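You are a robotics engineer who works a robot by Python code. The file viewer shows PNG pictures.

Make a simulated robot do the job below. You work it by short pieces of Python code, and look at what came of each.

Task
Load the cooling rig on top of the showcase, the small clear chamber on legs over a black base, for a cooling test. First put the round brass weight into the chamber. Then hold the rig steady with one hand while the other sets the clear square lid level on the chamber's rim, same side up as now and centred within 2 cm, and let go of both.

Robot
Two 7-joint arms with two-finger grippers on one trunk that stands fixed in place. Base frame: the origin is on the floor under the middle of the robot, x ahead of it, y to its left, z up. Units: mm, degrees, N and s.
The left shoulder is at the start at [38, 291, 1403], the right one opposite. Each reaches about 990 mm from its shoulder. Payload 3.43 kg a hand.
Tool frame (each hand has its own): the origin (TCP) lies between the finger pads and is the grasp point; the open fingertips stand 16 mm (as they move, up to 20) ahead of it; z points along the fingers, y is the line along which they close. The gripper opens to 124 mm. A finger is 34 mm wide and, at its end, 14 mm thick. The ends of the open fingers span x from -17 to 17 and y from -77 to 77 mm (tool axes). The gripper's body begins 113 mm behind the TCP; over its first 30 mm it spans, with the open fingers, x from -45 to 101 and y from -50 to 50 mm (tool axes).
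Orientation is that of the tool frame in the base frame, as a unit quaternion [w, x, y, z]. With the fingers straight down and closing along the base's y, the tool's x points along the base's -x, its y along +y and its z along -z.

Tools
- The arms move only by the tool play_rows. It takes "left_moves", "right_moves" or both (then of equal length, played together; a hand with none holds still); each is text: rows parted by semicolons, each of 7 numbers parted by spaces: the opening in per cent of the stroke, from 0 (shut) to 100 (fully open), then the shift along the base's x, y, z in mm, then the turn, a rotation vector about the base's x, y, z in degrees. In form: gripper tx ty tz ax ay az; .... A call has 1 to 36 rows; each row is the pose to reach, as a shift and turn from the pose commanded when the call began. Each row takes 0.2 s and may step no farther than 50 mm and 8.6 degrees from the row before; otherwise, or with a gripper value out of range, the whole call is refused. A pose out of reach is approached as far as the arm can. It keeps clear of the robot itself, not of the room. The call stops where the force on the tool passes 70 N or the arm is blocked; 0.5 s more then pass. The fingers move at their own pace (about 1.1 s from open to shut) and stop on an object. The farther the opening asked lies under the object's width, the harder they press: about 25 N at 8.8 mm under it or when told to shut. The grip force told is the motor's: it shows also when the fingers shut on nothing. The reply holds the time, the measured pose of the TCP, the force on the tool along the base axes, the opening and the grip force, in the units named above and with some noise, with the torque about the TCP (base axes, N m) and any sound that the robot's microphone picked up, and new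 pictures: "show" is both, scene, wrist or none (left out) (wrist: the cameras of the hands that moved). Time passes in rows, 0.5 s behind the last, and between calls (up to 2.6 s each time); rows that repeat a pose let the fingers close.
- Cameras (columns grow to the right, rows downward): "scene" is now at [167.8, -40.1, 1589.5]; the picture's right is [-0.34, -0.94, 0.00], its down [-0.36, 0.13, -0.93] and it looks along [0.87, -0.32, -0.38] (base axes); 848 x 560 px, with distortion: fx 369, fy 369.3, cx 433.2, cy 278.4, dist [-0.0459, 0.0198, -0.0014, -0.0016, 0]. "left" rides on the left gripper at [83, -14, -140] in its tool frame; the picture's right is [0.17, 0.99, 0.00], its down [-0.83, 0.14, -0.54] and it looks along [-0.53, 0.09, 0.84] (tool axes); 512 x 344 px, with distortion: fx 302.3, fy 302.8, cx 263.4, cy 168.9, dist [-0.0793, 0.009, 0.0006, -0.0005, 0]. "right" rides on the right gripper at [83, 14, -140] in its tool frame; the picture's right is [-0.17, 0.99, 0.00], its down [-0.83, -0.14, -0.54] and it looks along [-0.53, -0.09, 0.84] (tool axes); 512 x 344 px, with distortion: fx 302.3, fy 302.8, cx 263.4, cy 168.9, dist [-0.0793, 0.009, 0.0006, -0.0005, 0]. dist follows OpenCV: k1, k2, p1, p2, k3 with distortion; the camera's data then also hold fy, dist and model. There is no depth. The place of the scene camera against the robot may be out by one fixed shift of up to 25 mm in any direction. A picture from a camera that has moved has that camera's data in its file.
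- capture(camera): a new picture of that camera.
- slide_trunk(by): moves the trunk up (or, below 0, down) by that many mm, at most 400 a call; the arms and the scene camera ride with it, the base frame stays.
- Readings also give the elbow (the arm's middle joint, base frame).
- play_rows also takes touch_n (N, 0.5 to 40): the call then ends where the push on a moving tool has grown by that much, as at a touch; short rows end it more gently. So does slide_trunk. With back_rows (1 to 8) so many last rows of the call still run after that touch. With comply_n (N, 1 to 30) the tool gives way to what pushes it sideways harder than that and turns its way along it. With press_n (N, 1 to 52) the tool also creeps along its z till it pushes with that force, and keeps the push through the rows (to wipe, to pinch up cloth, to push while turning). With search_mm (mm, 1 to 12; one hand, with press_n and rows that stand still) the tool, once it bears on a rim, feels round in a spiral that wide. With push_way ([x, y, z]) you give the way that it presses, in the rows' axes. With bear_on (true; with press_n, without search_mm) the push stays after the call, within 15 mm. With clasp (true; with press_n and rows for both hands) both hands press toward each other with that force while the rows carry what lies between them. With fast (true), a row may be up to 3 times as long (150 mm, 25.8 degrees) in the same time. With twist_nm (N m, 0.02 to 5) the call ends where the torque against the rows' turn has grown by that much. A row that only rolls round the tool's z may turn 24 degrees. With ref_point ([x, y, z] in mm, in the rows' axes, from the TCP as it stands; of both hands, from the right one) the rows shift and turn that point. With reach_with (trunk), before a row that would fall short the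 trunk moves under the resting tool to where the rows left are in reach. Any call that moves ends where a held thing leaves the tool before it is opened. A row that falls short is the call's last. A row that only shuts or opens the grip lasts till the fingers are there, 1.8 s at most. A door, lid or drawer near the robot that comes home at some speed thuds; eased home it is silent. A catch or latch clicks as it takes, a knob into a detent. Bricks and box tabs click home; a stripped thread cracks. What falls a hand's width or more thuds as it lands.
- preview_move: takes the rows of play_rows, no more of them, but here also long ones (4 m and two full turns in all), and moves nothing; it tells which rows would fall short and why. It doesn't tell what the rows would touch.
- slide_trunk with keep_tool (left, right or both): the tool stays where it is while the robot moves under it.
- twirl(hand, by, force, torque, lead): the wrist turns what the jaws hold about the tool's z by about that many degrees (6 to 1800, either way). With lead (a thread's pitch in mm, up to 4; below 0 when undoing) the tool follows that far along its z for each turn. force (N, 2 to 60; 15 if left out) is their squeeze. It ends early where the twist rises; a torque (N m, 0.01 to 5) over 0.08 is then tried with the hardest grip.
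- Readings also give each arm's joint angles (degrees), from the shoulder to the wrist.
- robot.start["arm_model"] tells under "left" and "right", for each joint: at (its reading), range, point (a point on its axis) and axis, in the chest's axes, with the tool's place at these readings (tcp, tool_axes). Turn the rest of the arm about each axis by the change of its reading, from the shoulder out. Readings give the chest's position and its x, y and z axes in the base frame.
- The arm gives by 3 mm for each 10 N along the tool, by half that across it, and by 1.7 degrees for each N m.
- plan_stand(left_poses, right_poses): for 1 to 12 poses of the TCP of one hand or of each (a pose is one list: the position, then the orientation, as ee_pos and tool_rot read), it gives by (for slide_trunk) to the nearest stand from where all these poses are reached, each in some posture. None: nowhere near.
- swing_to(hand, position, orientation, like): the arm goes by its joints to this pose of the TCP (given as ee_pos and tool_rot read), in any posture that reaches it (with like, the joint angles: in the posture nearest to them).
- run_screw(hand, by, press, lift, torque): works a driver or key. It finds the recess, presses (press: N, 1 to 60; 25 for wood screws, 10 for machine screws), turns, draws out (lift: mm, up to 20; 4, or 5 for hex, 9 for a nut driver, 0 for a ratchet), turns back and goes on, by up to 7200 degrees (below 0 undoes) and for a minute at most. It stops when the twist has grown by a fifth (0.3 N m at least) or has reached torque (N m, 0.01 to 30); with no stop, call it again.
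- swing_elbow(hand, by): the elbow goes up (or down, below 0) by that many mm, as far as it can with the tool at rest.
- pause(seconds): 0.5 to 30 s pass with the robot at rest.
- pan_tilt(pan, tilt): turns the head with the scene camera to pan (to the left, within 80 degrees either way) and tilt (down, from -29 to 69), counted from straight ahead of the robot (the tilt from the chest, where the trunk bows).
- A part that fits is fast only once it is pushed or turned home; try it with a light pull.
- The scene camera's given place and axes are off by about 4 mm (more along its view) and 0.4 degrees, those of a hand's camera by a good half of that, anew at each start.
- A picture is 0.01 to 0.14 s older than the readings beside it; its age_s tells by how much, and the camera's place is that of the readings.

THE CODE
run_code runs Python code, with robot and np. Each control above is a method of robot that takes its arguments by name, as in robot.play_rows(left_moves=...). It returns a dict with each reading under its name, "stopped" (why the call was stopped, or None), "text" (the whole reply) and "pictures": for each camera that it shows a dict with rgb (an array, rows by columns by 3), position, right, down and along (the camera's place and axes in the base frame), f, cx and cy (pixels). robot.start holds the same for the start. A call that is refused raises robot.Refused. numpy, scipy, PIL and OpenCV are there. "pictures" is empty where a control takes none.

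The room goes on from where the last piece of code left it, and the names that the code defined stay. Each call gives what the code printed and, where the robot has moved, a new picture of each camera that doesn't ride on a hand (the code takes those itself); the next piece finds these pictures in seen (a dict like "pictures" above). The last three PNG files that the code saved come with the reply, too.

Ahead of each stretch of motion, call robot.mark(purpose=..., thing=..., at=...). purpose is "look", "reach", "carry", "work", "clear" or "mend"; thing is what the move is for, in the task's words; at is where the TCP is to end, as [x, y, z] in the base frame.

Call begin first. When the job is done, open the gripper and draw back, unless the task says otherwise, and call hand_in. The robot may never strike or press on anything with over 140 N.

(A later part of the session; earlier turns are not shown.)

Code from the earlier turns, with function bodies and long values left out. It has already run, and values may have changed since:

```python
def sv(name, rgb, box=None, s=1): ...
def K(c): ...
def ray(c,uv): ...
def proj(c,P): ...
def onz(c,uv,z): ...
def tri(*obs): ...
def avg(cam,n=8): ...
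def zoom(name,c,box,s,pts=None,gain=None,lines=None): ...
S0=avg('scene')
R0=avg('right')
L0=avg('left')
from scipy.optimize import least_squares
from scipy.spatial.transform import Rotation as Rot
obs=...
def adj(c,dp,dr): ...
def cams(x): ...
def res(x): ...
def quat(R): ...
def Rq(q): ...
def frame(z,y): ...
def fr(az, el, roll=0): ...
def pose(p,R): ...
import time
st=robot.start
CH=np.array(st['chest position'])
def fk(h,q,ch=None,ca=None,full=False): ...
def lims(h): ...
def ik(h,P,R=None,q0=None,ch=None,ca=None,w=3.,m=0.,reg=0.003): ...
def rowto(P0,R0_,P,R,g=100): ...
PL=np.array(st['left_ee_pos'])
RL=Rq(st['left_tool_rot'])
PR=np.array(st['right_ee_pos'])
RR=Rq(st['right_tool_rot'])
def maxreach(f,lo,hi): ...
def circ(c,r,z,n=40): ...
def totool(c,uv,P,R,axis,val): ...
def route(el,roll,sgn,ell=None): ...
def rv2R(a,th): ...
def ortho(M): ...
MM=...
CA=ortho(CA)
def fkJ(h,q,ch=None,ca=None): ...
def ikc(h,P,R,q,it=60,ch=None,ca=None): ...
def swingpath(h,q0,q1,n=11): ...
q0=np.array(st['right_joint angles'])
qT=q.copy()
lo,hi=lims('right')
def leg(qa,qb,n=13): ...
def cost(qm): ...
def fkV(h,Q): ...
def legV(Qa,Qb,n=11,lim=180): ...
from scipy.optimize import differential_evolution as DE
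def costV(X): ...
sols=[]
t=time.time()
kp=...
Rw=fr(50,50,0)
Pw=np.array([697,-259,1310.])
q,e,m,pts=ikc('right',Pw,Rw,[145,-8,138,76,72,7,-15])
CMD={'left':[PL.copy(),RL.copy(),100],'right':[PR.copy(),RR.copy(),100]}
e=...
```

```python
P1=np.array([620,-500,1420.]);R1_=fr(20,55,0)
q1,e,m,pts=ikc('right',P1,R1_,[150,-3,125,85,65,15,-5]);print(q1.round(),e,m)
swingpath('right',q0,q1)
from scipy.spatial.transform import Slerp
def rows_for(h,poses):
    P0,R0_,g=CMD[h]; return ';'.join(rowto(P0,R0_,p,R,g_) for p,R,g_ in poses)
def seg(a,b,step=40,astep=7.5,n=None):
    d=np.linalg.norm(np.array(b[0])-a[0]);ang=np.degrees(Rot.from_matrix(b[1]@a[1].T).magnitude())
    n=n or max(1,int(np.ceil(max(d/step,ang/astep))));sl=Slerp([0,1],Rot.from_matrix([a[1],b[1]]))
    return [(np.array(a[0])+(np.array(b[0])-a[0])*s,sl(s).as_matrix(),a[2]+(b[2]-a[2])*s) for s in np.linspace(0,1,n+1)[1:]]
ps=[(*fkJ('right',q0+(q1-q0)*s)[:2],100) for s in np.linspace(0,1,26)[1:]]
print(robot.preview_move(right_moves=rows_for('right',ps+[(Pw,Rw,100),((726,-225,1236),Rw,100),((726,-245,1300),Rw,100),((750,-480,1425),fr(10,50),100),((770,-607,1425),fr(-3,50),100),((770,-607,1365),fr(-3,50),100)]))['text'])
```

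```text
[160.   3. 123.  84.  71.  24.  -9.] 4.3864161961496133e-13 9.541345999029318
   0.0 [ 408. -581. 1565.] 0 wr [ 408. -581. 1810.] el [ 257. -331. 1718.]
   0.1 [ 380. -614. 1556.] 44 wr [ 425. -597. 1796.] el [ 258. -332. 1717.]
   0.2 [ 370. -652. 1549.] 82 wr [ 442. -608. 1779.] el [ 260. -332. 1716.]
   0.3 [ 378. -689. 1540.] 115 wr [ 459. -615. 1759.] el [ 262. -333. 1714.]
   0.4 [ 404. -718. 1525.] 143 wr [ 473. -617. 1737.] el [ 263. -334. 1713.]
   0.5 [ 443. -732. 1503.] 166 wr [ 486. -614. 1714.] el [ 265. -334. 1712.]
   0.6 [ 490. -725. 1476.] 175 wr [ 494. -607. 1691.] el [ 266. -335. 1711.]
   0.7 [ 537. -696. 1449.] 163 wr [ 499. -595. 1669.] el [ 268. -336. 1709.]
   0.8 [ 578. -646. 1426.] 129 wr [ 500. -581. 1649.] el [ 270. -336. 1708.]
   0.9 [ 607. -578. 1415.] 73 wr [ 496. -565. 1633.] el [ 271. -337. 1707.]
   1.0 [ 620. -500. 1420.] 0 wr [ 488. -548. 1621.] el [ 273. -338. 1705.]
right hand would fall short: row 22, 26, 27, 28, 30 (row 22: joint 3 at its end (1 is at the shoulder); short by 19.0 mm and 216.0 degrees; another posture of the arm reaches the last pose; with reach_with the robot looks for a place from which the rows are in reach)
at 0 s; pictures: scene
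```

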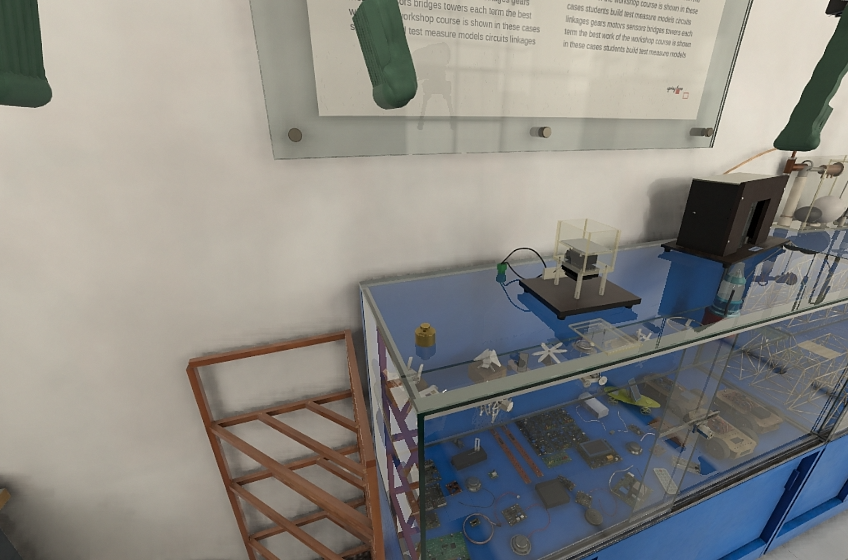

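```python
def rows_for(h,poses):
    P0,R0_,g=CMD[h];prev=np.zeros(3);out=[]
    for p,R,g_ in poses:
        rv=np.degrees(Rot.from_matrix(R@R0_.T).as_rotvec());n=np.linalg.norm(rv)
        if n>90:
            alt=rv*(1-360/n)
            if np.linalg.norm(alt-prev)<np.linalg.norm(rv-prev): rv=alt
        prev=rv;out.append(' '.join('%.2f'%v for v in [g_,*(np.array(p)-P0),*rv]))
    return ';'.join(out)
ss=np.linspace(0,1,30)[1:]
tail=[(Pw,Rw,100),((726,-225,1236),Rw,100),((726,-245,1300),Rw,100),((750,-480,1425),fr(10,50),100),((770,-607,1425),fr(-3,50),100),((770,-607,1365),fr(-3,50),100)]
for w in (0,0.5,0.75,1):
    ps=[((1-w)*fkJ('right',q0+(q1-q0)*s)[0]+w*(PR+(P1-PR)*s),fkJ('right',q0+(q1-q0)*s)[1],100) for s in ss]
    print(w,robot.preview_move(right_moves=rows_for('right',ps+tail))['text'])
```

```text
0 right hand would fall short: row 30, 31, 32 (row 30: the arm would meet the robot's body; short by 24.0 mm and 3.0 degrees; another posture of the arm reaches the last pose; with reach_with the robot looks for a place from which the rows are in reach)
0.5 right hand would fall short: row 5, 6, 7, 10, 12, 13, 14, 15, 16, 17, 18, 19, 20, 21, 22, 23, 24, 25, 26, 27, 28, 29, 30, 31, 32, 33, 34, 35 (row 5: the arm would meet the robot's body; short by 6.0 mm and 7.0 degrees; another posture of the arm reaches the last pose; with reach_with the robot looks for a place from which the rows are in reach)
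0.75 right hand would fall short: row 5, 6, 7, 13, 14, 15, 16, 17, 18, 19, 20, 21, 22, 23, 24, 25, 26, 27, 28, 29, 30, 31, 32, 33, 34, 35 (row 5: the arm would meet the robot's body; short by 5.0 mm and 6.0 degrees; another posture of the arm reaches the last pose; with reach_with the robot looks for a place from which the rows are in reach)
1 right hand would fall short: row 4, 6, 8, 13, 14, 15, 16, 17, 18, 19, 20, 21, 22, 23, 24, 25, 26, 27, 28, 29, 30, 31, 32, 33, 34, 35 (row 4: the arm would meet the robot's body; short by 5.0 mm and 4.0 degrees; another posture of the arm reaches the last pose; with reach_with the robot looks for a place from which the rows are in reach)
at 0 s; pictures: scene
```

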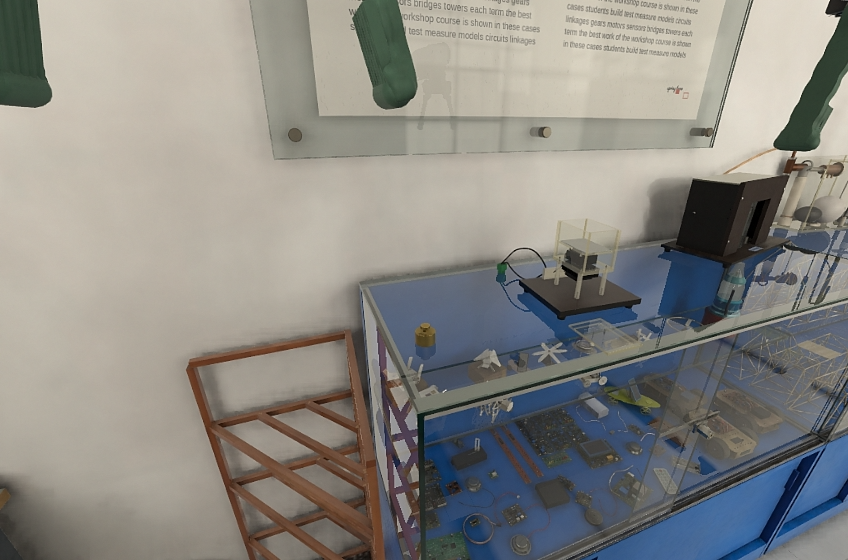

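```python
ps=[(*fkJ('right',q0+(q1-q0)*s)[:2],100) for s in np.linspace(0,1,15)[1:]]
def pv(tail,h='right',pre=None):
    t=robot.preview_move(**{h+'_moves':rows_for(h,(ps if pre is None else pre)+[(p,R,100) for p,R in tail])})['text'];return t[:170]
for az in (50,60,70,80):
    for el in (45,50):
        R=fr(az,el);a=np.array([729,-221,1236.]);print(az,el,pv([(a-R[:,2]*50+[0,0,20],R),(a-R[:,2]*5,R)]))
for az in (10,22,30):
  for y in (-350,-380):
    R=fr(az,50);a=np.array([735,y,1340.]);print('new',az,y,pv([(a-R[:,2]*20,R),(a-R[:,2]*100,R),(a+[0,0,80],R)]))
```

```text
50 45 right hand would fall short: row 15, 16 (row 15: the arm would meet the robot's body; short by 26.0 mm and 3.0 degrees; another posture of the arm reaches the last pose; 
50 50 right hand would fall short: row 15, 16 (row 15: the arm would meet the robot's body; short by 45.0 mm and 5.0 degrees; another posture of the arm reaches the last pose; 
60 45 right hand would fall short: row 16 (row 16: the arm would meet the robot's body; short by 38.0 mm and 0.0 degrees; another posture of the arm reaches the last pose; with
60 50 right hand would fall short: row 16 (row 16: the arm would meet the robot's body; short by 59.0 mm and 0.0 degrees; another posture of the arm reaches the last pose; with
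70 45 every row is in reach
70 50 right hand would fall short: row 16 (row 16: the arm would meet the robot's body; short by 8.0 mm and 0.0 degrees; another posture of the arm reaches the last pose; with 
80 45 right hand would fall short: row 15, 16 (row 15: joint 3, 5 at its end (1 is at the shoulder); short by 78.0 mm and 21.0 degrees; another posture of the arm reaches the l
80 50 right hand would fall short: row 15, 16 (row 15: joint 3, 5 at its end (1 is at the shoulder); short by 64.0 mm and 15.0 degrees; another posture of the arm reaches the l
new 10 -350 right hand would fall short: row 15, 16, 17 (row 15: the arm would meet the robot's body; short by 46.0 mm and 3.0 degrees; another posture of the arm reaches the last po
new 10 -380 right hand would fall short: row 15, 16, 17 (row 15: the arm would meet the robot's body; short by 13.0 mm and 1.0 degrees; another posture of the arm reaches the last po
new 22 -350 every row is in reach
new 22 -380 every row is in reach
new 30 -350 every row is in reach
new 30 -380 every row is in reach
at 0 s; pictures: scene
```

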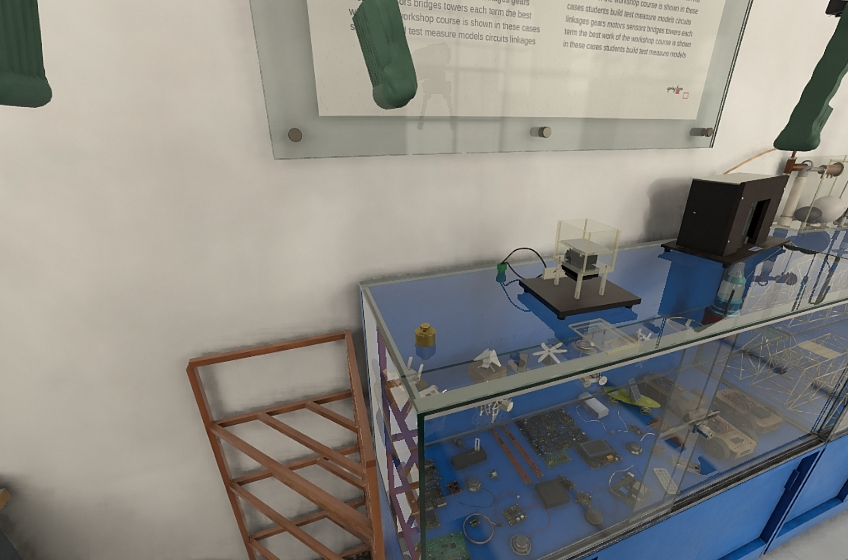

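```python
qL0=np.array(st['left_joint angles'])
PLr=np.array([600,60,1400.]);RLr=fr(-55,15)
qL1,e,m,pts=ikc('left',PLr,RLr,[130,25,-110,100,0,0,-70]);print(qL1.round(),e,m)
swingpath('left',qL0,qL1)
print(robot.preview_move(left_moves='100 0 150 0 0 0 0')['text'])
def pv2(tail):
    rr=ps+[(p,R,100) for p,R in tail]
    ll=[(*fkJ('left',qL0+np.array([0,30,0,0,0,0,0])*min(1,(i+1)/8))[:2],100) for i in range(len(rr))]
    return robot.preview_move(right_moves=rows_for('right',rr),left_moves=rows_for('left',ll))['text'][:300]
for az in (40,50,60,70):
    for el in (50,):
        R=fr(az,el);a=np.array([729,-221,1236.]);print(az,el,pv2([(a-R[:,2]*50+[0,0,20],R),(a-R[:,2]*5,R)]))
```

```text
[ 130.   49. -107.  119.  -12.   -8.  -72.] 9.222416602433337e-14 25.217705579735323
   0.0 [ 355.  -14. 1596.] 0 wr [ 355.  -14. 1841.] el [ 230.  255. 1736.]
   0.1 [ 329.  -29. 1585.] 31 wr [ 393.   13. 1818.] el [ 252.  289. 1724.]
   0.2 [ 317.  -47. 1588.] 51 wr [ 426.   40. 1789.] el [ 272.  322. 1708.]
   0.3 [ 324.  -65. 1596.] 60 wr [ 454.   68. 1755.] el [ 289.  355. 1689.]
   0.4 [ 348.  -79. 1603.] 66 wr [ 476.   96. 1717.] el [ 302.  388. 1667.]
   0.5 [ 387.  -85. 1601.] 79 wr [ 492.  123. 1676.] el [ 311.  420. 1642.]
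   0.6 [ 436.  -81. 1586.] 92 wr [ 500.  151. 1633.] el [ 316.  452. 1616.]
   0.7 [ 488.  -65. 1556.] 95 wr [ 501.  177. 1589.] el [ 317.  481. 1588.]
   0.8 [ 536.  -36. 1512.] 81 wr [ 495.  204. 1546.] el [ 313.  510. 1561.]
   0.9 [ 574.    6. 1458.] 49 wr [ 483.  229. 1504.] el [ 305.  537. 1533.]
   1.0 [ 600.   60. 1400.] 0 wr [ 464.  254. 1463.] el [ 292.  562. 1506.]
left hand would fall short: row 1 (row 1: joint 1, 6 at its end (1 is at the shoulder); short by 101.0 mm and 1.0 degrees; no clear posture reaches the last pose from here; it does with the tool turned by [-11.0, 11.0, 0.0] degrees about the base axes; with reach_with the robot looks for a place from which the rows are in reach)
40 50 right hand would fall short: row 15, 16 (row 15: the arm would meet the robot's body; short by 88.0 mm and 7.0 degrees; another posture of the arm reaches the last pose; with reach_with the robot looks for a place from which the rows are in reach)
50 50 right hand would fall short: row 15, 16 (row 15: the arm would meet the robot's body; short by 45.0 mm and 5.0 degrees; another posture of the arm reaches the last pose; with reach_with the robot looks for a place from which the rows are in reach)
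60 50 right hand would fall short: row 16 (row 16: the arm would meet the robot's body; short by 59.0 mm and 0.0 degrees; another posture of the arm reaches the last pose; with reach_with the robot looks for a place from which the rows are in reach)
70 50 right hand would fall short: row 16 (row 16: the arm would meet the robot's body; short by 8.0 mm and 0.0 degrees; another posture of the arm reaches the last pose; with reach_with the robot looks for a place from which the rows are in reach)
at 0 s; pictures: scene
```

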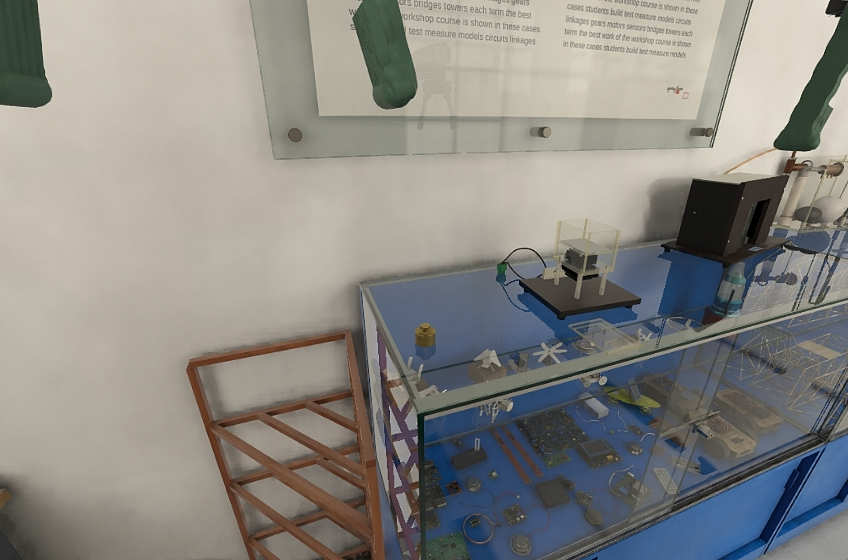

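```python
def play(right=None,left=None,show='none',check=True,**kw):
    a={}
    if right: a['right_moves']=rows_for('right',right)
    if left: a['left_moves']=rows_for('left',left)
    if check:
        t=robot.preview_move(**a)['text']
        if 'every row' not in t: print('NOT PLAYED',t); return None
    if show!='none': kw['show']=show
    r=robot.play_rows(**a,**kw)
    for h,pp in (('right',right),('left',left)):
        if pp:
            if r['stopped']: CMD[h]=[np.array(r[h+'_ee_pos']),Rq(r[h+'_tool_rot']),pp[-1][2]]
            else: CMD[h]=[np.array(pp[-1][0],float),pp[-1][1],pp[-1][2]]
    print(r['text']);return r
ss=np.linspace(0,1,31)[1:]
pr=[(*fkJ('right',q0+(q1-q0)*s)[:2],100) for s in ss];pl=[(*fkJ('left',qL0+(qL1-qL0)*s)[:2],100) for s in ss]
for pp in (pr,pl):
    print(max(np.linalg.norm(a[0]-b[0]) for a,b in zip(pp[:-1],pp[1:])),max(np.degrees(Rot.from_matrix(a[1]@b[1].T).magnitude()) for a,b in zip(pp[:-1],pp[1:])))
robot.mark(purpose='reach',thing='round brass weight',at=[727,-225,1236])
try:
    r=play(right=pr,left=pl)
    if r:
        R1=avg('right',6);L1=avg('left',6);sv('r.png',R1['rgb'],None,2);sv('l.png',L1['rgb'],None,2)
except robot.Refused as e: print('refused',e)
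```

```text
26.795746497151953 7.414269161365557
28.116891369661058 6.300657940009343
clock: 6.6
left_ee_pos: [598.5, 59.3, 1397.4]
left_tool_rot: [0.281, 0.704, -0.366, 0.54]
left_wrist_force: [-0.6, -0.3, -0.3]
left_moment: [0.04, 0.0, 0.02]
left_finger_gap: 123.9
left_finger_force: 0.1
left_joint angles: [140.2, 46.0, -122.3, 119.3, -2.0, -8.5, -69.3]
left_elbow: [284.0, 547.7, 1552.1]
right_ee_pos: [616.8, -498.5, 1421.6]
right_tool_rot: [-0.051, 0.939, 0.165, 0.296]
right_wrist_force: [0.1, 1.0, 0.2]
right_moment: [0.02, 0.01, -0.01]
right_finger_gap: 124.2
right_finger_force: 0.0
right_joint angles: [161.2, 2.8, 123.5, 84.6, 69.7, 24.4, -9.5]
right_elbow: [270.8, -335.5, 1708.7]
left joints allow a turn about the tool's z of: [110.0, -250.0]
right joints allow a turn about the tool's z of: [190.0, 0.0]
trunk travel left (down, up): [-548.0, 43.0]
chest position: [18.3, -0.9, 1407.9]
chest axes: [[0.963, 0.0001, -0.2696], [0.0, 1.0, 0.0003], [0.2696, -0.0003, 0.963]]
head pan, tilt: [-20.1, 22.3]
at 7 s; pictures: scene, r.png, l.png
```

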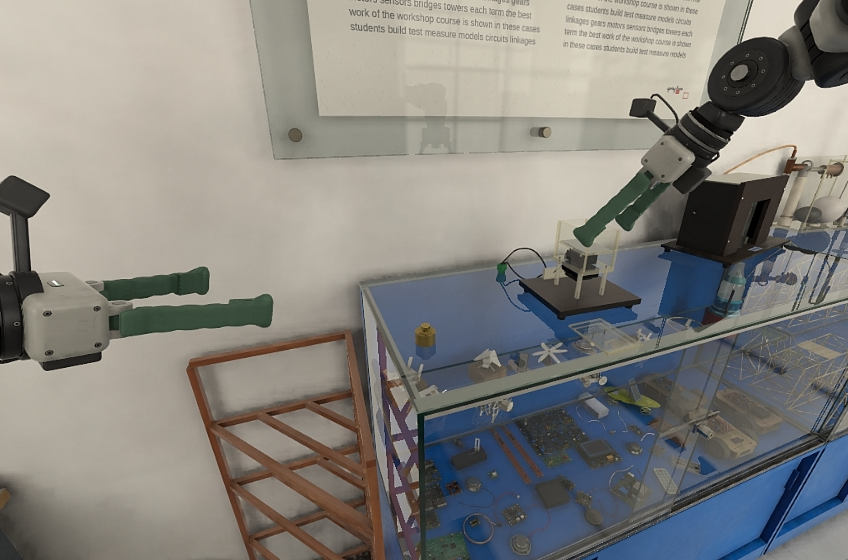

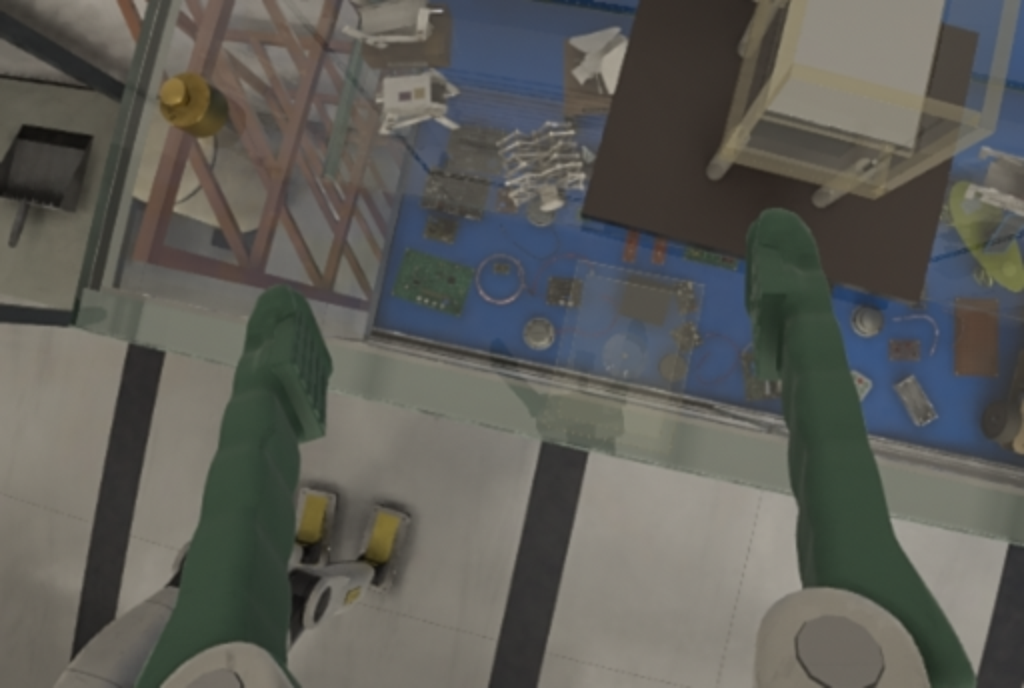

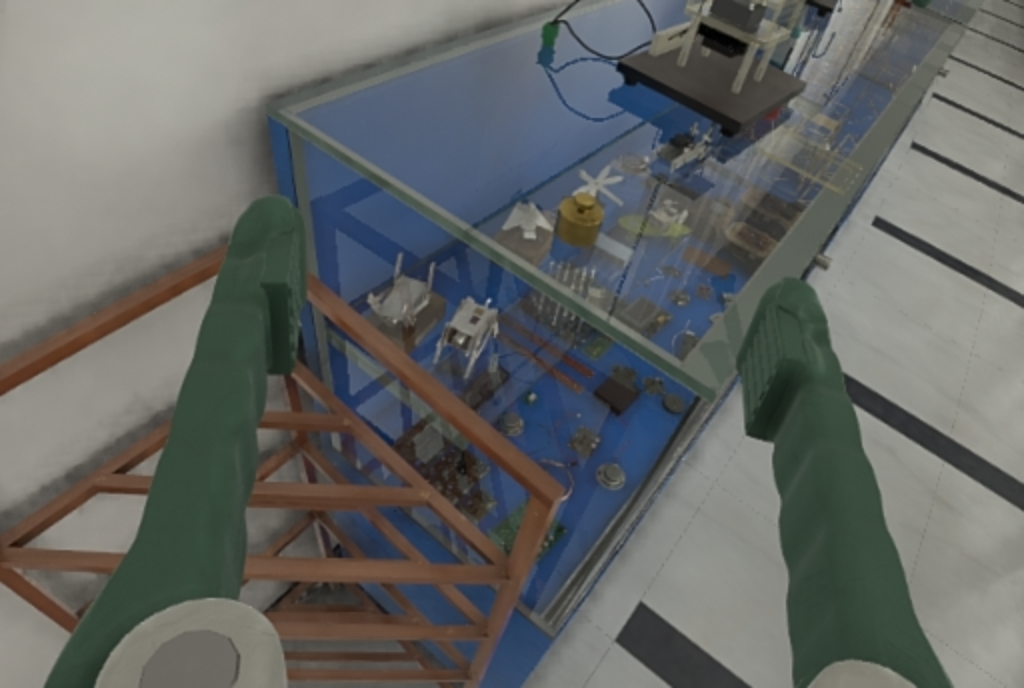

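```python
S2=avg('scene',6)
zoom('a.png',S2,(60,240,290,380),5)
zoom('b.png',R1,(255,100,385,240),7,gain=3)
zoom('c.png',L1,(270,0,450,135),6,gain=2)
```

```text
at 7 s; pictures: a.png, b.png, c.png
```

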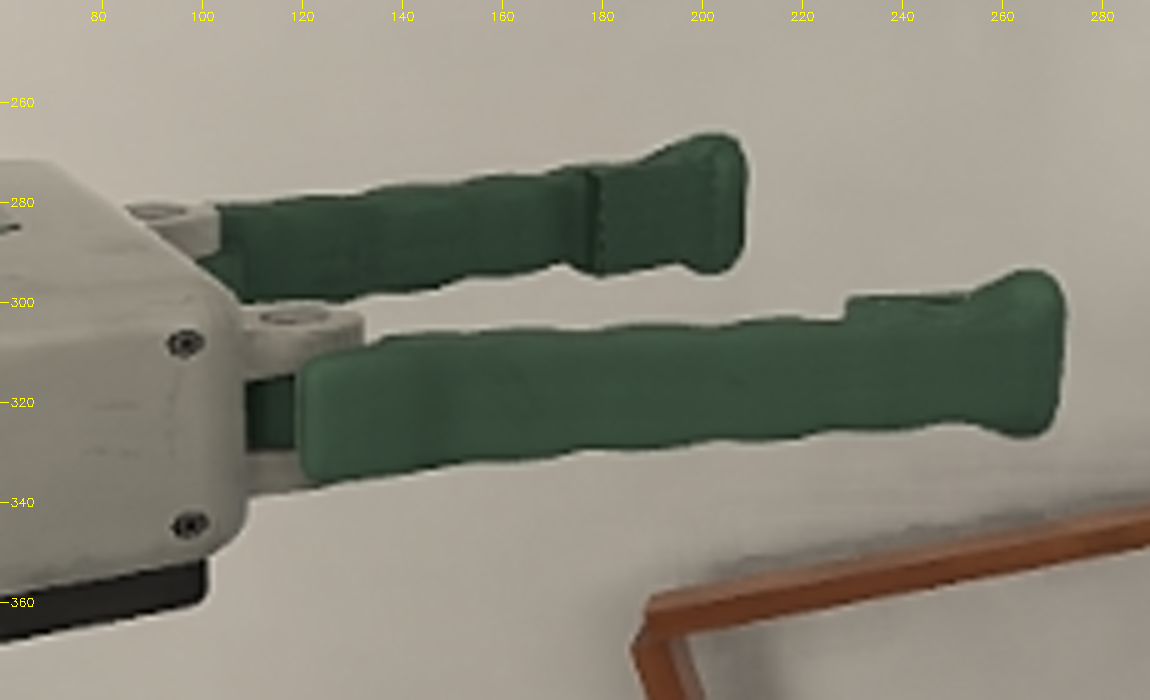

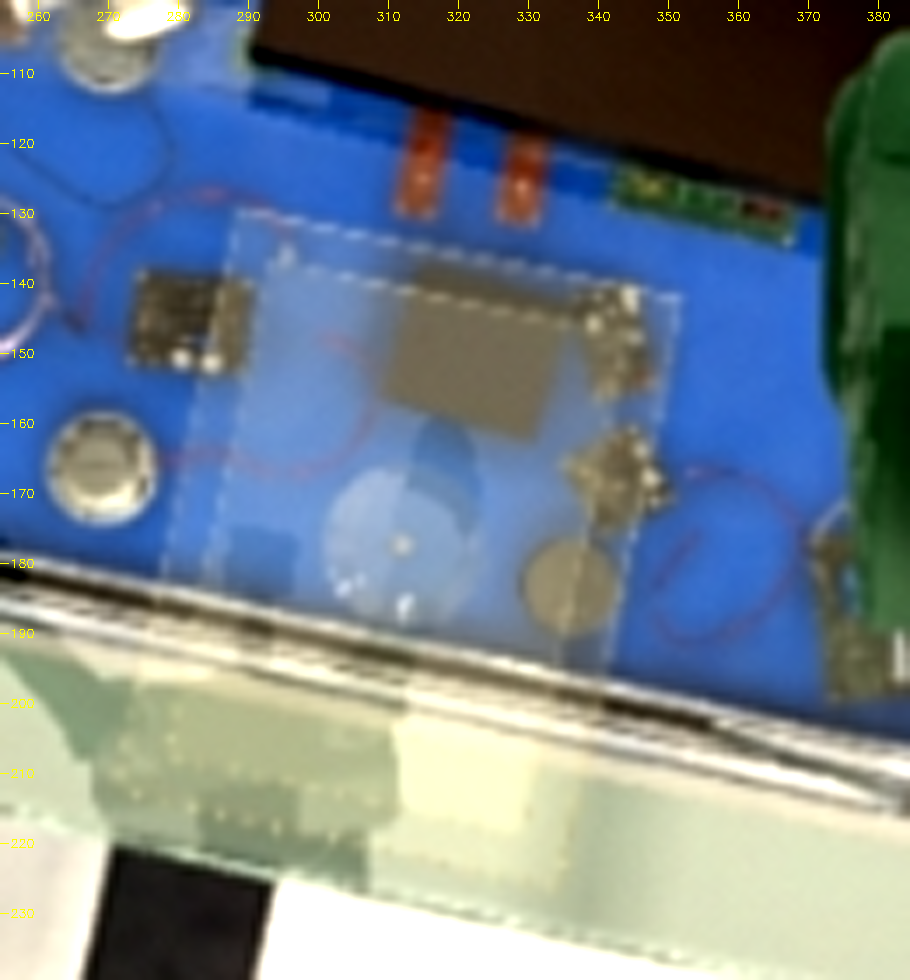

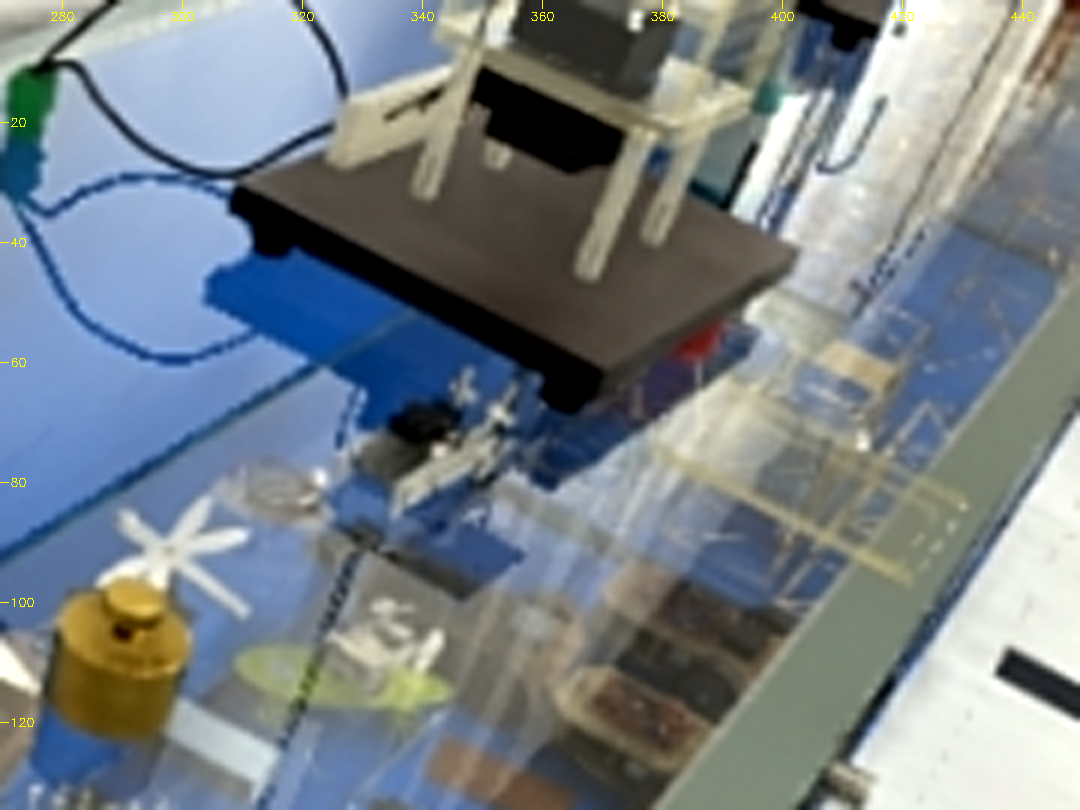

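```python
zoom('a.png',R1,(340,0,512,160),6,gain=2)
zoom('b.png',R1,(65,25,125,80),14,gain=1.5)
zoom('c.png',S2,(560,90,720,260),6,gain=1.2)
```

```text
at 7 s; pictures: a.png, b.png, c.png
```

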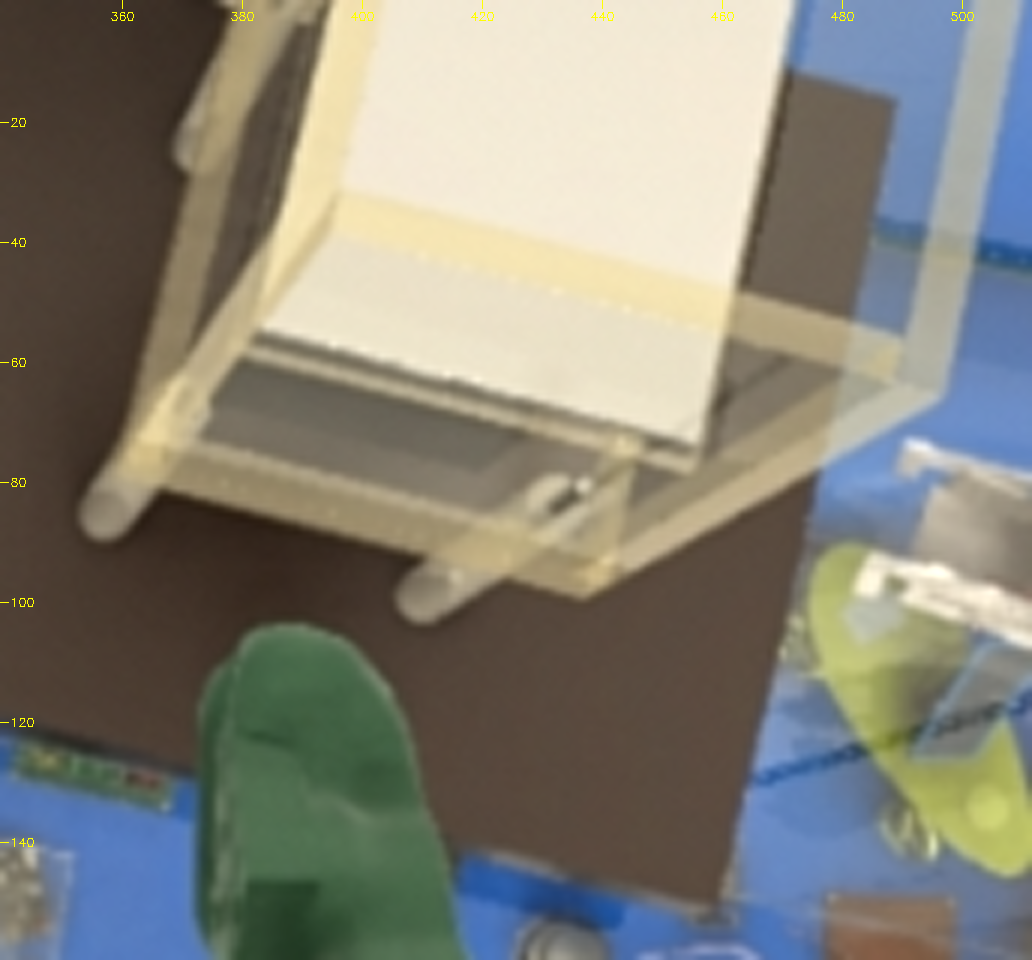

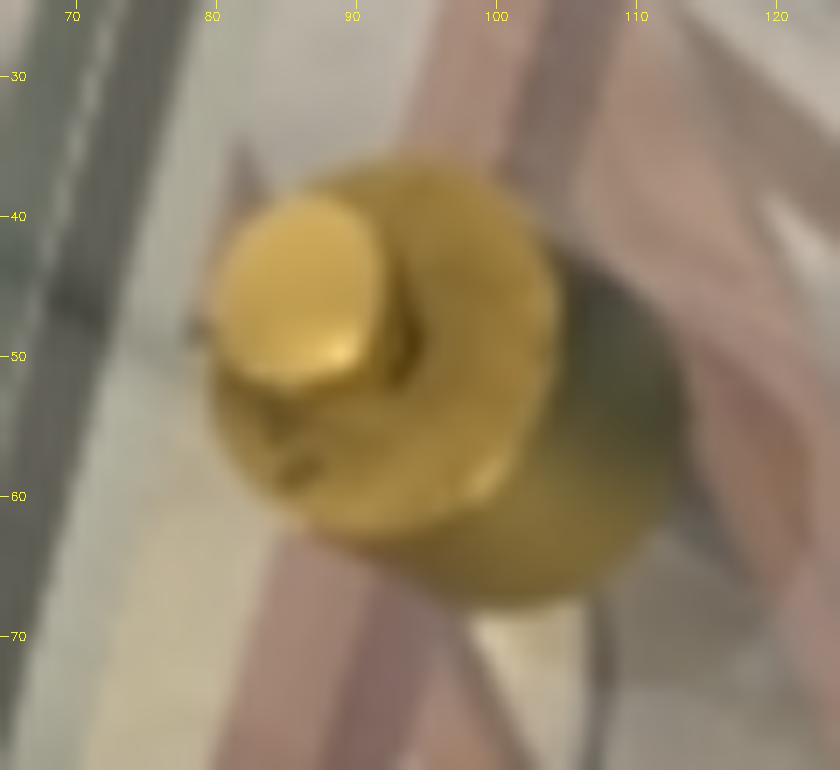

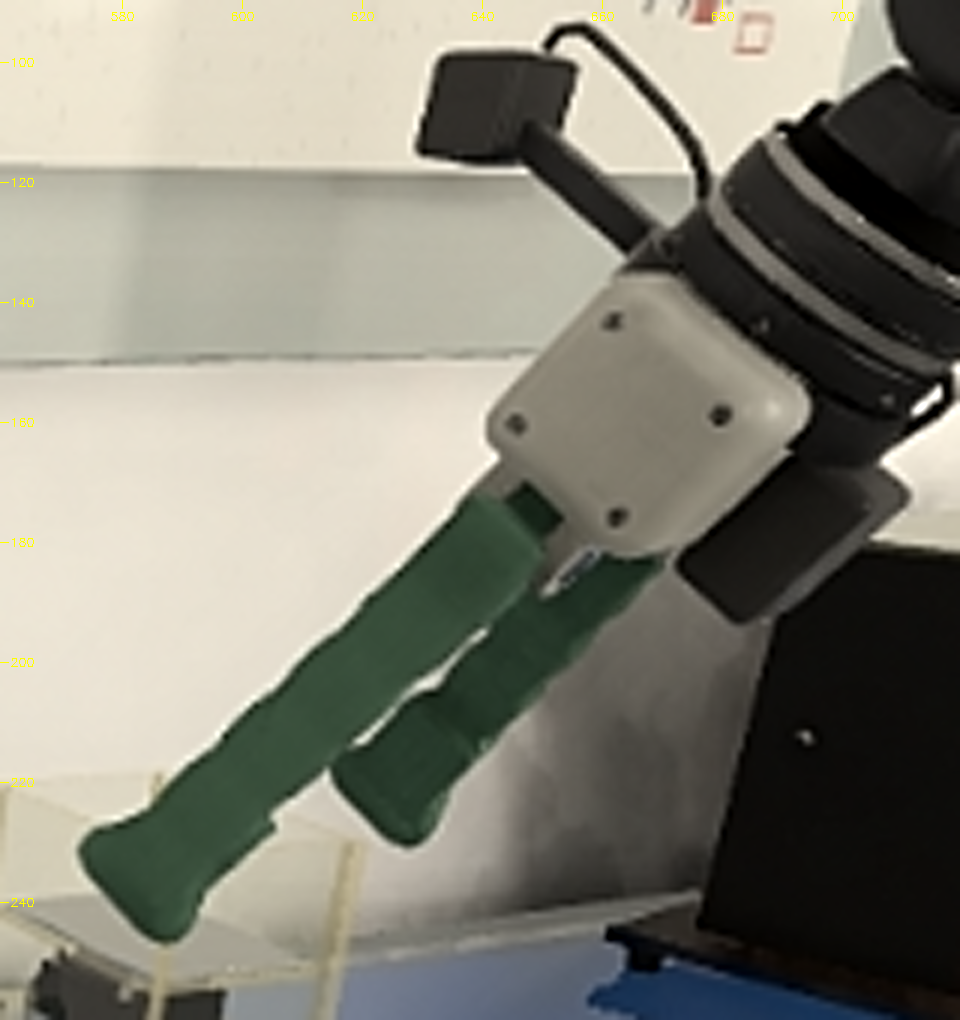

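```python
VIEWS={'S':('s',S0),'L':('l',L0),'R':('r',R0),'R1':('r',R1),'L1':('l',L1)}
obs['knob'].update(R1=(85.8,45.3),L1=(292,99.3))
obs['bNL'].update(R1=(290.3,107.7),L1=(370,62.3))
obs['bFL'].update(L1=(308.3,30.3))
obs['bNR'].update(R1=(459.3,151),L1=(402.3,41))
obs['bFR']=dict(R=(239.3,255.3),R1=(489,16))
obs['rNR'].update(R1=(497,65.5))
obs['rNL'].update(R1=(385.5,35.5))
obs['lidFL'].update(R1=(288.3,129.3),L1=(378.5,74.3));obs['lidFR'].update(R1=(352,142.2))
obs['lidNR'].update(R1=(335,227),L1=(431,83));obs['lidNL'].update(R1=(271.3,212.8),L1=(422,96.3))
obs['cbNR']=dict(R1=(437,99.5),S=(613,271),R=(259,227))
obs['cbNL']=dict(R1=(359.5,77.5),R=(301.5,223.5))
obs['plNR']=dict(R1=(456.3,73),R=(264,247.7))
obs['plNL']=dict(R1=(382,54),R=(298.7,245.7))
obs['plFL']=dict(S=(560.5,240.5),R=(301.5,277.5))
obs['plFR']=dict(S=(584,237.7),R=(268,280.3))
obs.pop('corner',None)
def adjl(c,x):
    B=np.array([c['right'],c['down'],c['along']]).T
    return adj(c,B@x[:3],B@x[3:6])
def BA(P0d,verbose=True):
    names=list(obs);vs=list(VIEWS);nv=len(vs)
    P0=np.array([tri(*[(VIEWS[k][1],uv) for k,uv in obs[n].items()])[0] for n in names])
    def cams(x):
        E={'s':x[0:6],'l':x[6:12],'r':x[12:18]}
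        return {v:adjl(VIEWS[v][1],E[VIEWS[v][0]]+x[18+6*i:24+6*i]) for i,v in enumerate(vs)},E
    def res(x):
        C,E=cams(x);P=x[18+6*nv:].reshape(-1,3);r=[]
        for v in vs:
            ii=[i for i,n in enumerate(names) if v in obs[n]]
            if ii: r+=list(((proj(C[v],P[ii])-[obs[names[i]][v] for i in ii])/0.6).ravel())
        r+=list(x[:18]/np.array([15]*3+[.3]*3+([1.5,1.5,2.5]+[.17]*3)*2))+list(x[18:18+6*nv]/np.array(([.4]*3+[.05]*3)*nv))
        return r
    so=least_squares(res,np.r_[np.zeros(18+6*nv),P0.ravel()],loss='soft_l1',f_scale=2)
    C,E=cams(so.x);PT=dict(zip(names,so.x[18+6*nv:].reshape(-1,3)))
    if verbose:
        print(so.cost,{k:v.round(2) for k,v in E.items()})
        for n in names: print(n,PT[n].round(1),{v:float(np.linalg.norm(proj(C[v],PT[n])[0]-uv).round(1)) for v,uv in obs[n].items()})
    return C,E,PT
C,E,PT=BA(None)
W=PT['knob']
for nm,v,b in (('a.png','R1',(65,25,125,80)),('b.png','L1',(265,85,315,135))):
    zoom(nm,C[v],b,14,lines=[proj(C[v],circ(W,r,z)) for r,z in [(9,W[2]),(19,W[2]-12.5),(19,W[2]-35)]])
```

```text
22.546476058382048 {'s': array([-4.41, 19.46,  7.56, -0.24, -0.16, -0.07]), 'l': array([-0.98,  0.96,  1.65, -0.14, -0.26, -0.17]), 'r': array([ 1.17,  0.23, -0.62,  0.12,  0.  , -0.14])}
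knob [ 726.3 -221.  1233.5] {'L': 0.6, 'R': 0.5, 'S': 0.1, 'R1': 0.3, 'L1': 0.2}
bNL [ 695.8 -498.5 1224.4] {'L': 0.7, 'R': 0.9, 'S': 0.3, 'R1': 0.5, 'L1': 0.5}
bFL [ 868.5 -508.9 1224.6] {'L': 0.1, 'R': 0.2, 'S': 0.2, 'L1': 0.2}
lidFL [ 671.8 -500.5 1207.9] {'L': 0.6, 'R': 0.6, 'S': 0.3, 'R1': 0.2, 'L1': 1.4}
bNR [ 685.  -701.2 1225.9] {'R': 0.6, 'S': 0.1, 'R1': 0.3, 'L1': 0.6}
rNL [ 722.5 -561.3 1377.2] {'R': 1.0, 'S': 1.0, 'R1': 0.6}
rNR [ 718.4 -640.5 1375.9] {'R': 0.1, 'S': 0.4, 'R1': 0.1}
rFL [ 828.1 -568.3 1375.1] {'R': 0.2, 'S': 0.2}
rFR [ 825.9 -648.  1374.1] {'R': 0.4, 'S': 0.5}
lidNL [ 565.3 -501.4 1206.6] {'R': 0.4, 'S': 0.3, 'R1': 0.4, 'L1': 0.6}
lidNR [ 565.8 -581.5 1208.2] {'R': 0.5, 'S': 0.2, 'R1': 0.3, 'L1': 0.4}
lidFR [ 671.8 -580.2 1209. ] {'R': 0.5, 'S': 0.3, 'R1': 0.2}
bFR [ 855.8 -712.2 1223.6] {'R': 0.3, 'R1': 0.1}
cbNR [ 717.7 -640.7 1285.7] {'R1': 0.2, 'S': 0.2, 'R': 0.2}
cbNL [ 724.7 -562.4 1283.7] {'R1': 0.4, 'R': 0.8}
plNR [ 727.2 -633.8 1331.1] {'R1': 0.3, 'R': 0.6}
plNL [ 730.7 -570.6 1331.2] {'R1': 0.2, 'R': 0.5}
plFL [ 818.4 -574.9 1331.8] {'S': 0.4, 'R': 0.3}
plFR [ 816.5 -639.9 1331.9] {'S': 0.1, 'R': 0.0}
at 7 s; pictures: a.png, b.png
```

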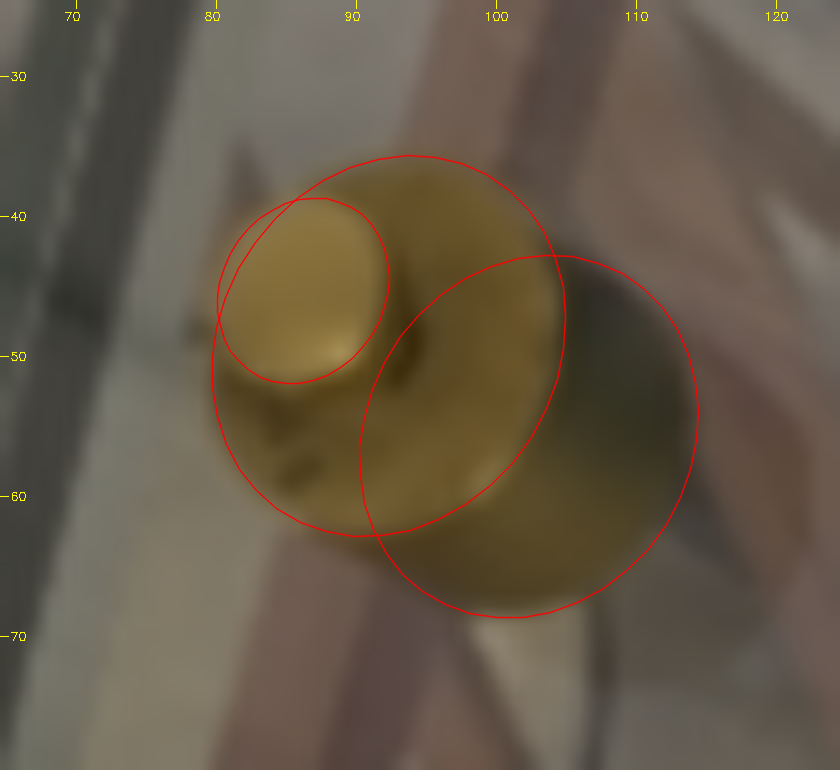

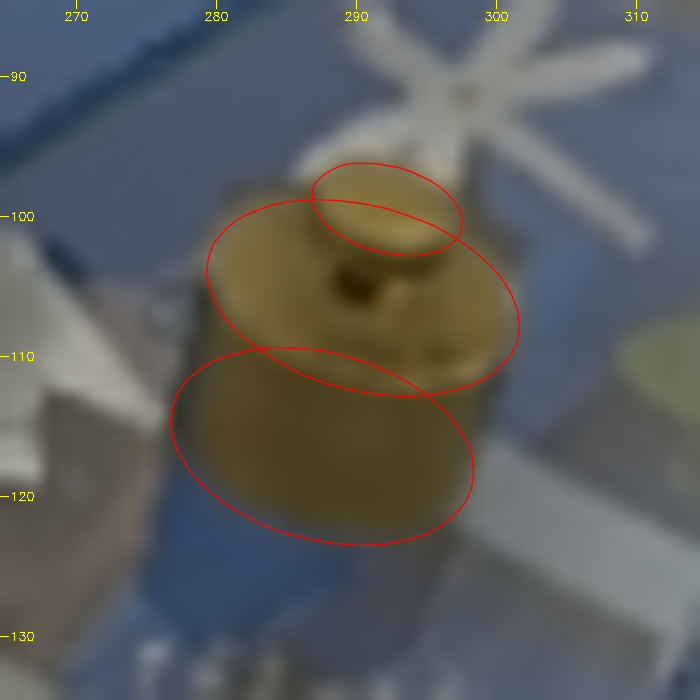

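```python
for az in (40,50,60,70):
    for el in (50,53):
        R=fr(az,el);a=np.array([726,-221,1246.]);print(az,el,pv([(a-R[:,2]*20+[0,0,30],R),(a,R),(a+[0,-10,70],R),((750,-480,1440),fr(10,el)),((774,-604,1435),fr(-3,el)),((774,-604,1375),fr(-3,el))],pre=[]))
# finger outline from the scene picture (left hand, near finger)
S2c=adjl(S2,E['s']);Pl=np.array(r['left_ee_pos']);Rl=Rq(r['left_tool_rot'])
for uv in [(252,298),(258,296),(265,293.5),(270,295),(272.7,302),(272,312),(270.5,323),(266,327),(259,326),(252,324),(228,326),(229,299)]:
    print(uv,totool(S2c,uv,Pl,Rl,1,69))
for uv in [(195,268),(203,266),(207.5,268),(209,275),(208,288),(204,294),(196,292),(180,294),(179,274),(202,273),(202,290)]:
    print(uv,totool(S2c,uv,Pl,Rl,1,-66))
```

```text
40 50 right hand would fall short: row 1, 2, 3, 4 (row 1: the arm would meet the robot's body; short by 109.0 mm and 7.0 degrees; another posture of the arm reaches the last po
40 53 right hand would fall short: row 1, 2, 3, 4 (row 1: the arm would meet the robot's body; short by 120.0 mm and 8.0 degrees; another posture of the arm reaches the last po
50 50 right hand would fall short: row 1, 2, 3, 4 (row 1: the arm would meet the robot's body; short by 73.0 mm and 7.0 degrees; another posture of the arm reaches the last pos
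50 53 right hand would fall short: row 1, 2, 3, 4 (row 1: the arm would meet the robot's body; short by 81.0 mm and 7.0 degrees; another posture of the arm reaches the last pos
60 50 right hand would fall short: row 1, 2, 3 (row 1: the arm would meet the robot's body; short by 26.0 mm and 3.0 degrees; another posture of the arm reaches the last pose; 
60 53 right hand would fall short: row 1, 2, 3 (row 1: the arm would meet the robot's body; short by 38.0 mm and 5.0 degrees; another posture of the arm reaches the last pose; 
70 50 right hand would fall short: row 2 (row 2: the arm would meet the robot's body; short by 23.0 mm and 0.0 degrees; another posture of the arm reaches the last pose; with r
70 53 right hand would fall short: row 2 (row 2: the arm would meet the robot's body; short by 33.0 mm and 0.0 degrees; another posture of the arm reaches the last pose; with r
(252, 298) [11.9 69.  -5.6]
(258, 296) [13.3 69.   0.7]
(265, 293.5) [15.1 69.   8.3]
(270, 295) [12.9 69.  14.1]
(272.7, 302) [ 4.9 69.  17.8]
(272, 312) [-6.1 69.  17.8]
(270.5, 323) [-18.2  69.   16.9]
(266, 327) [-21.8  69.   11.9]
(259, 326) [-19.3  69.    3.9]
(252, 324) [-15.8  69.   -3.9]
(228, 326) [-13.6  69.  -28.4]
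(229, 299) [ 13.4  69.  -28.6]
(195, 268) [ 14.  -66.   -0.6]
(203, 266) [ 16.1 -66.    8.5]
(207.5, 268) [ 13.4 -66.   13.9]
(209, 275) [  4.3 -66.   16. ]
(208, 288) [-12.4 -66.   15.4]
(204, 294) [-19.8 -66.   10.9]
(196, 292) [-16.3 -66.    1.4]
(180, 294) [-17.1 -66.  -16.4]
(179, 274) [  7.5 -66.  -18. ]
(202, 273) [  7.3 -66.    7.6]
(202, 290) [-14.4 -66.    8.3]
at 7 s; pictures: scene
```

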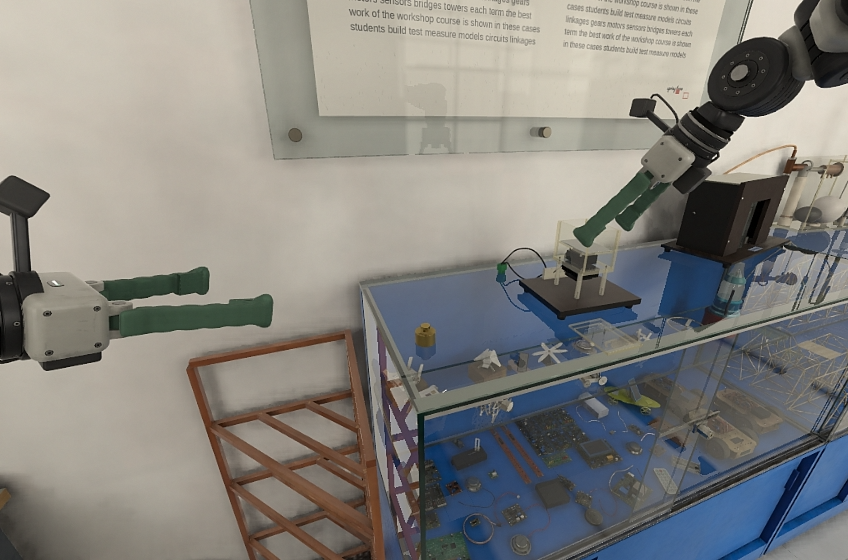

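```python
for az in (68,72,75,78):
    for el in (44,47,50):
        R=fr(az,el);a=np.array([726,-221,1244.]);print(az,el,pv([(a-R[:,2]*30+[0,0,15],R),(a,R),(a+[0,-20,50],R),((750,-480,1440),fr(10,el)),((774,-604,1435),fr(-3,el)),((774,-604,1375),fr(-3,el))],pre=[]))
for p,az in [((725,-335,1310),-68),((700,-340,1310),-65),((725,-320,1310),-65),((725,-300,1310),-65),((700,-300,1310),-65),((700,-280,1310),-68)]:
  for el in (5,15):
    R=fr(az,el);print(p,az,el,pv([(np.array(p)-R[:,2]*100,R),(p,R)],h='left',pre=[]))
```

```text
68 44 every row is in reach
68 47 right hand would fall short: row 2 (row 2: the arm would meet the robot's body; short by 10.0 mm and 0.0 degrees; another posture of the arm reaches the last pose; with r
68 50 right hand would fall short: row 2 (row 2: the arm would meet the robot's body; short by 20.0 mm and 0.0 degrees; another posture of the arm reaches the last pose; with r
72 44 right hand would fall short: row 1, 3 (row 1: joint 3, 5 at its end (1 is at the shoulder); short by 9.0 mm and 2.0 degrees; another posture of the arm reaches the last p
72 47 right hand would fall short: row 3 (row 3: joint 3, 5 at its end (1 is at the shoulder); short by 19.0 mm and 1.0 degrees; another posture of the arm reaches the last pos
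72 50 right hand would fall short: row 2, 3 (row 2: the arm would meet the robot's body; short by 5.0 mm and 0.0 degrees; another posture of the arm reaches the last pose; with
75 44 right hand would fall short: row 1, 2, 3 (row 1: joint 3, 5 at its end (1 is at the shoulder); short by 31.0 mm and 6.0 degrees; another posture of the arm reaches the la
75 47 right hand would fall short: row 1, 3 (row 1: joint 3, 5 at its end (1 is at the shoulder); short by 21.0 mm and 5.0 degrees; another posture of the arm reaches the last 
75 50 right hand would fall short: row 1, 3 (row 1: joint 3, 5 at its end (1 is at the shoulder); short by 19.0 mm and 4.0 degrees; another posture of the arm reaches the last 
78 44 right hand would fall short: row 1, 2, 3, 4 (row 1: joint 3, 5 at its end (1 is at the shoulder); short by 51.0 mm and 10.0 degrees; another posture of the arm reaches th
78 47 right hand would fall short: row 1, 2, 3, 4 (row 1: joint 3, 5 at its end (1 is at the shoulder); short by 43.0 mm and 9.0 degrees; another posture of the arm reaches the
78 50 right hand would fall short: row 1, 2, 3, 4 (row 1: joint 3, 5 at its end (1 is at the shoulder); short by 32.0 mm and 7.0 degrees; another posture of the arm reaches the
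(725, -335, 1310) -68 5 every row is in reach
(725, -335, 1310) -68 15 every row is in reach
(700, -340, 1310) -65 5 every row is in reach
(700, -340, 1310) -65 15 every row is in reach
(725, -320, 1310) -65 5 every row is in reach
(725, -320, 1310) -65 15 every row is in reach
(725, -300, 1310) -65 5 every row is in reach
(725, -300, 1310) -65 15 every row is in reach
(700, -300, 1310) -65 5 every row is in reach
(700, -300, 1310) -65 15 every row is in reach
(700, -280, 1310) -68 5 every row is in reach
(700, -280, 1310) -68 15 every row is in reach
at 7 s; pictures: scene
```

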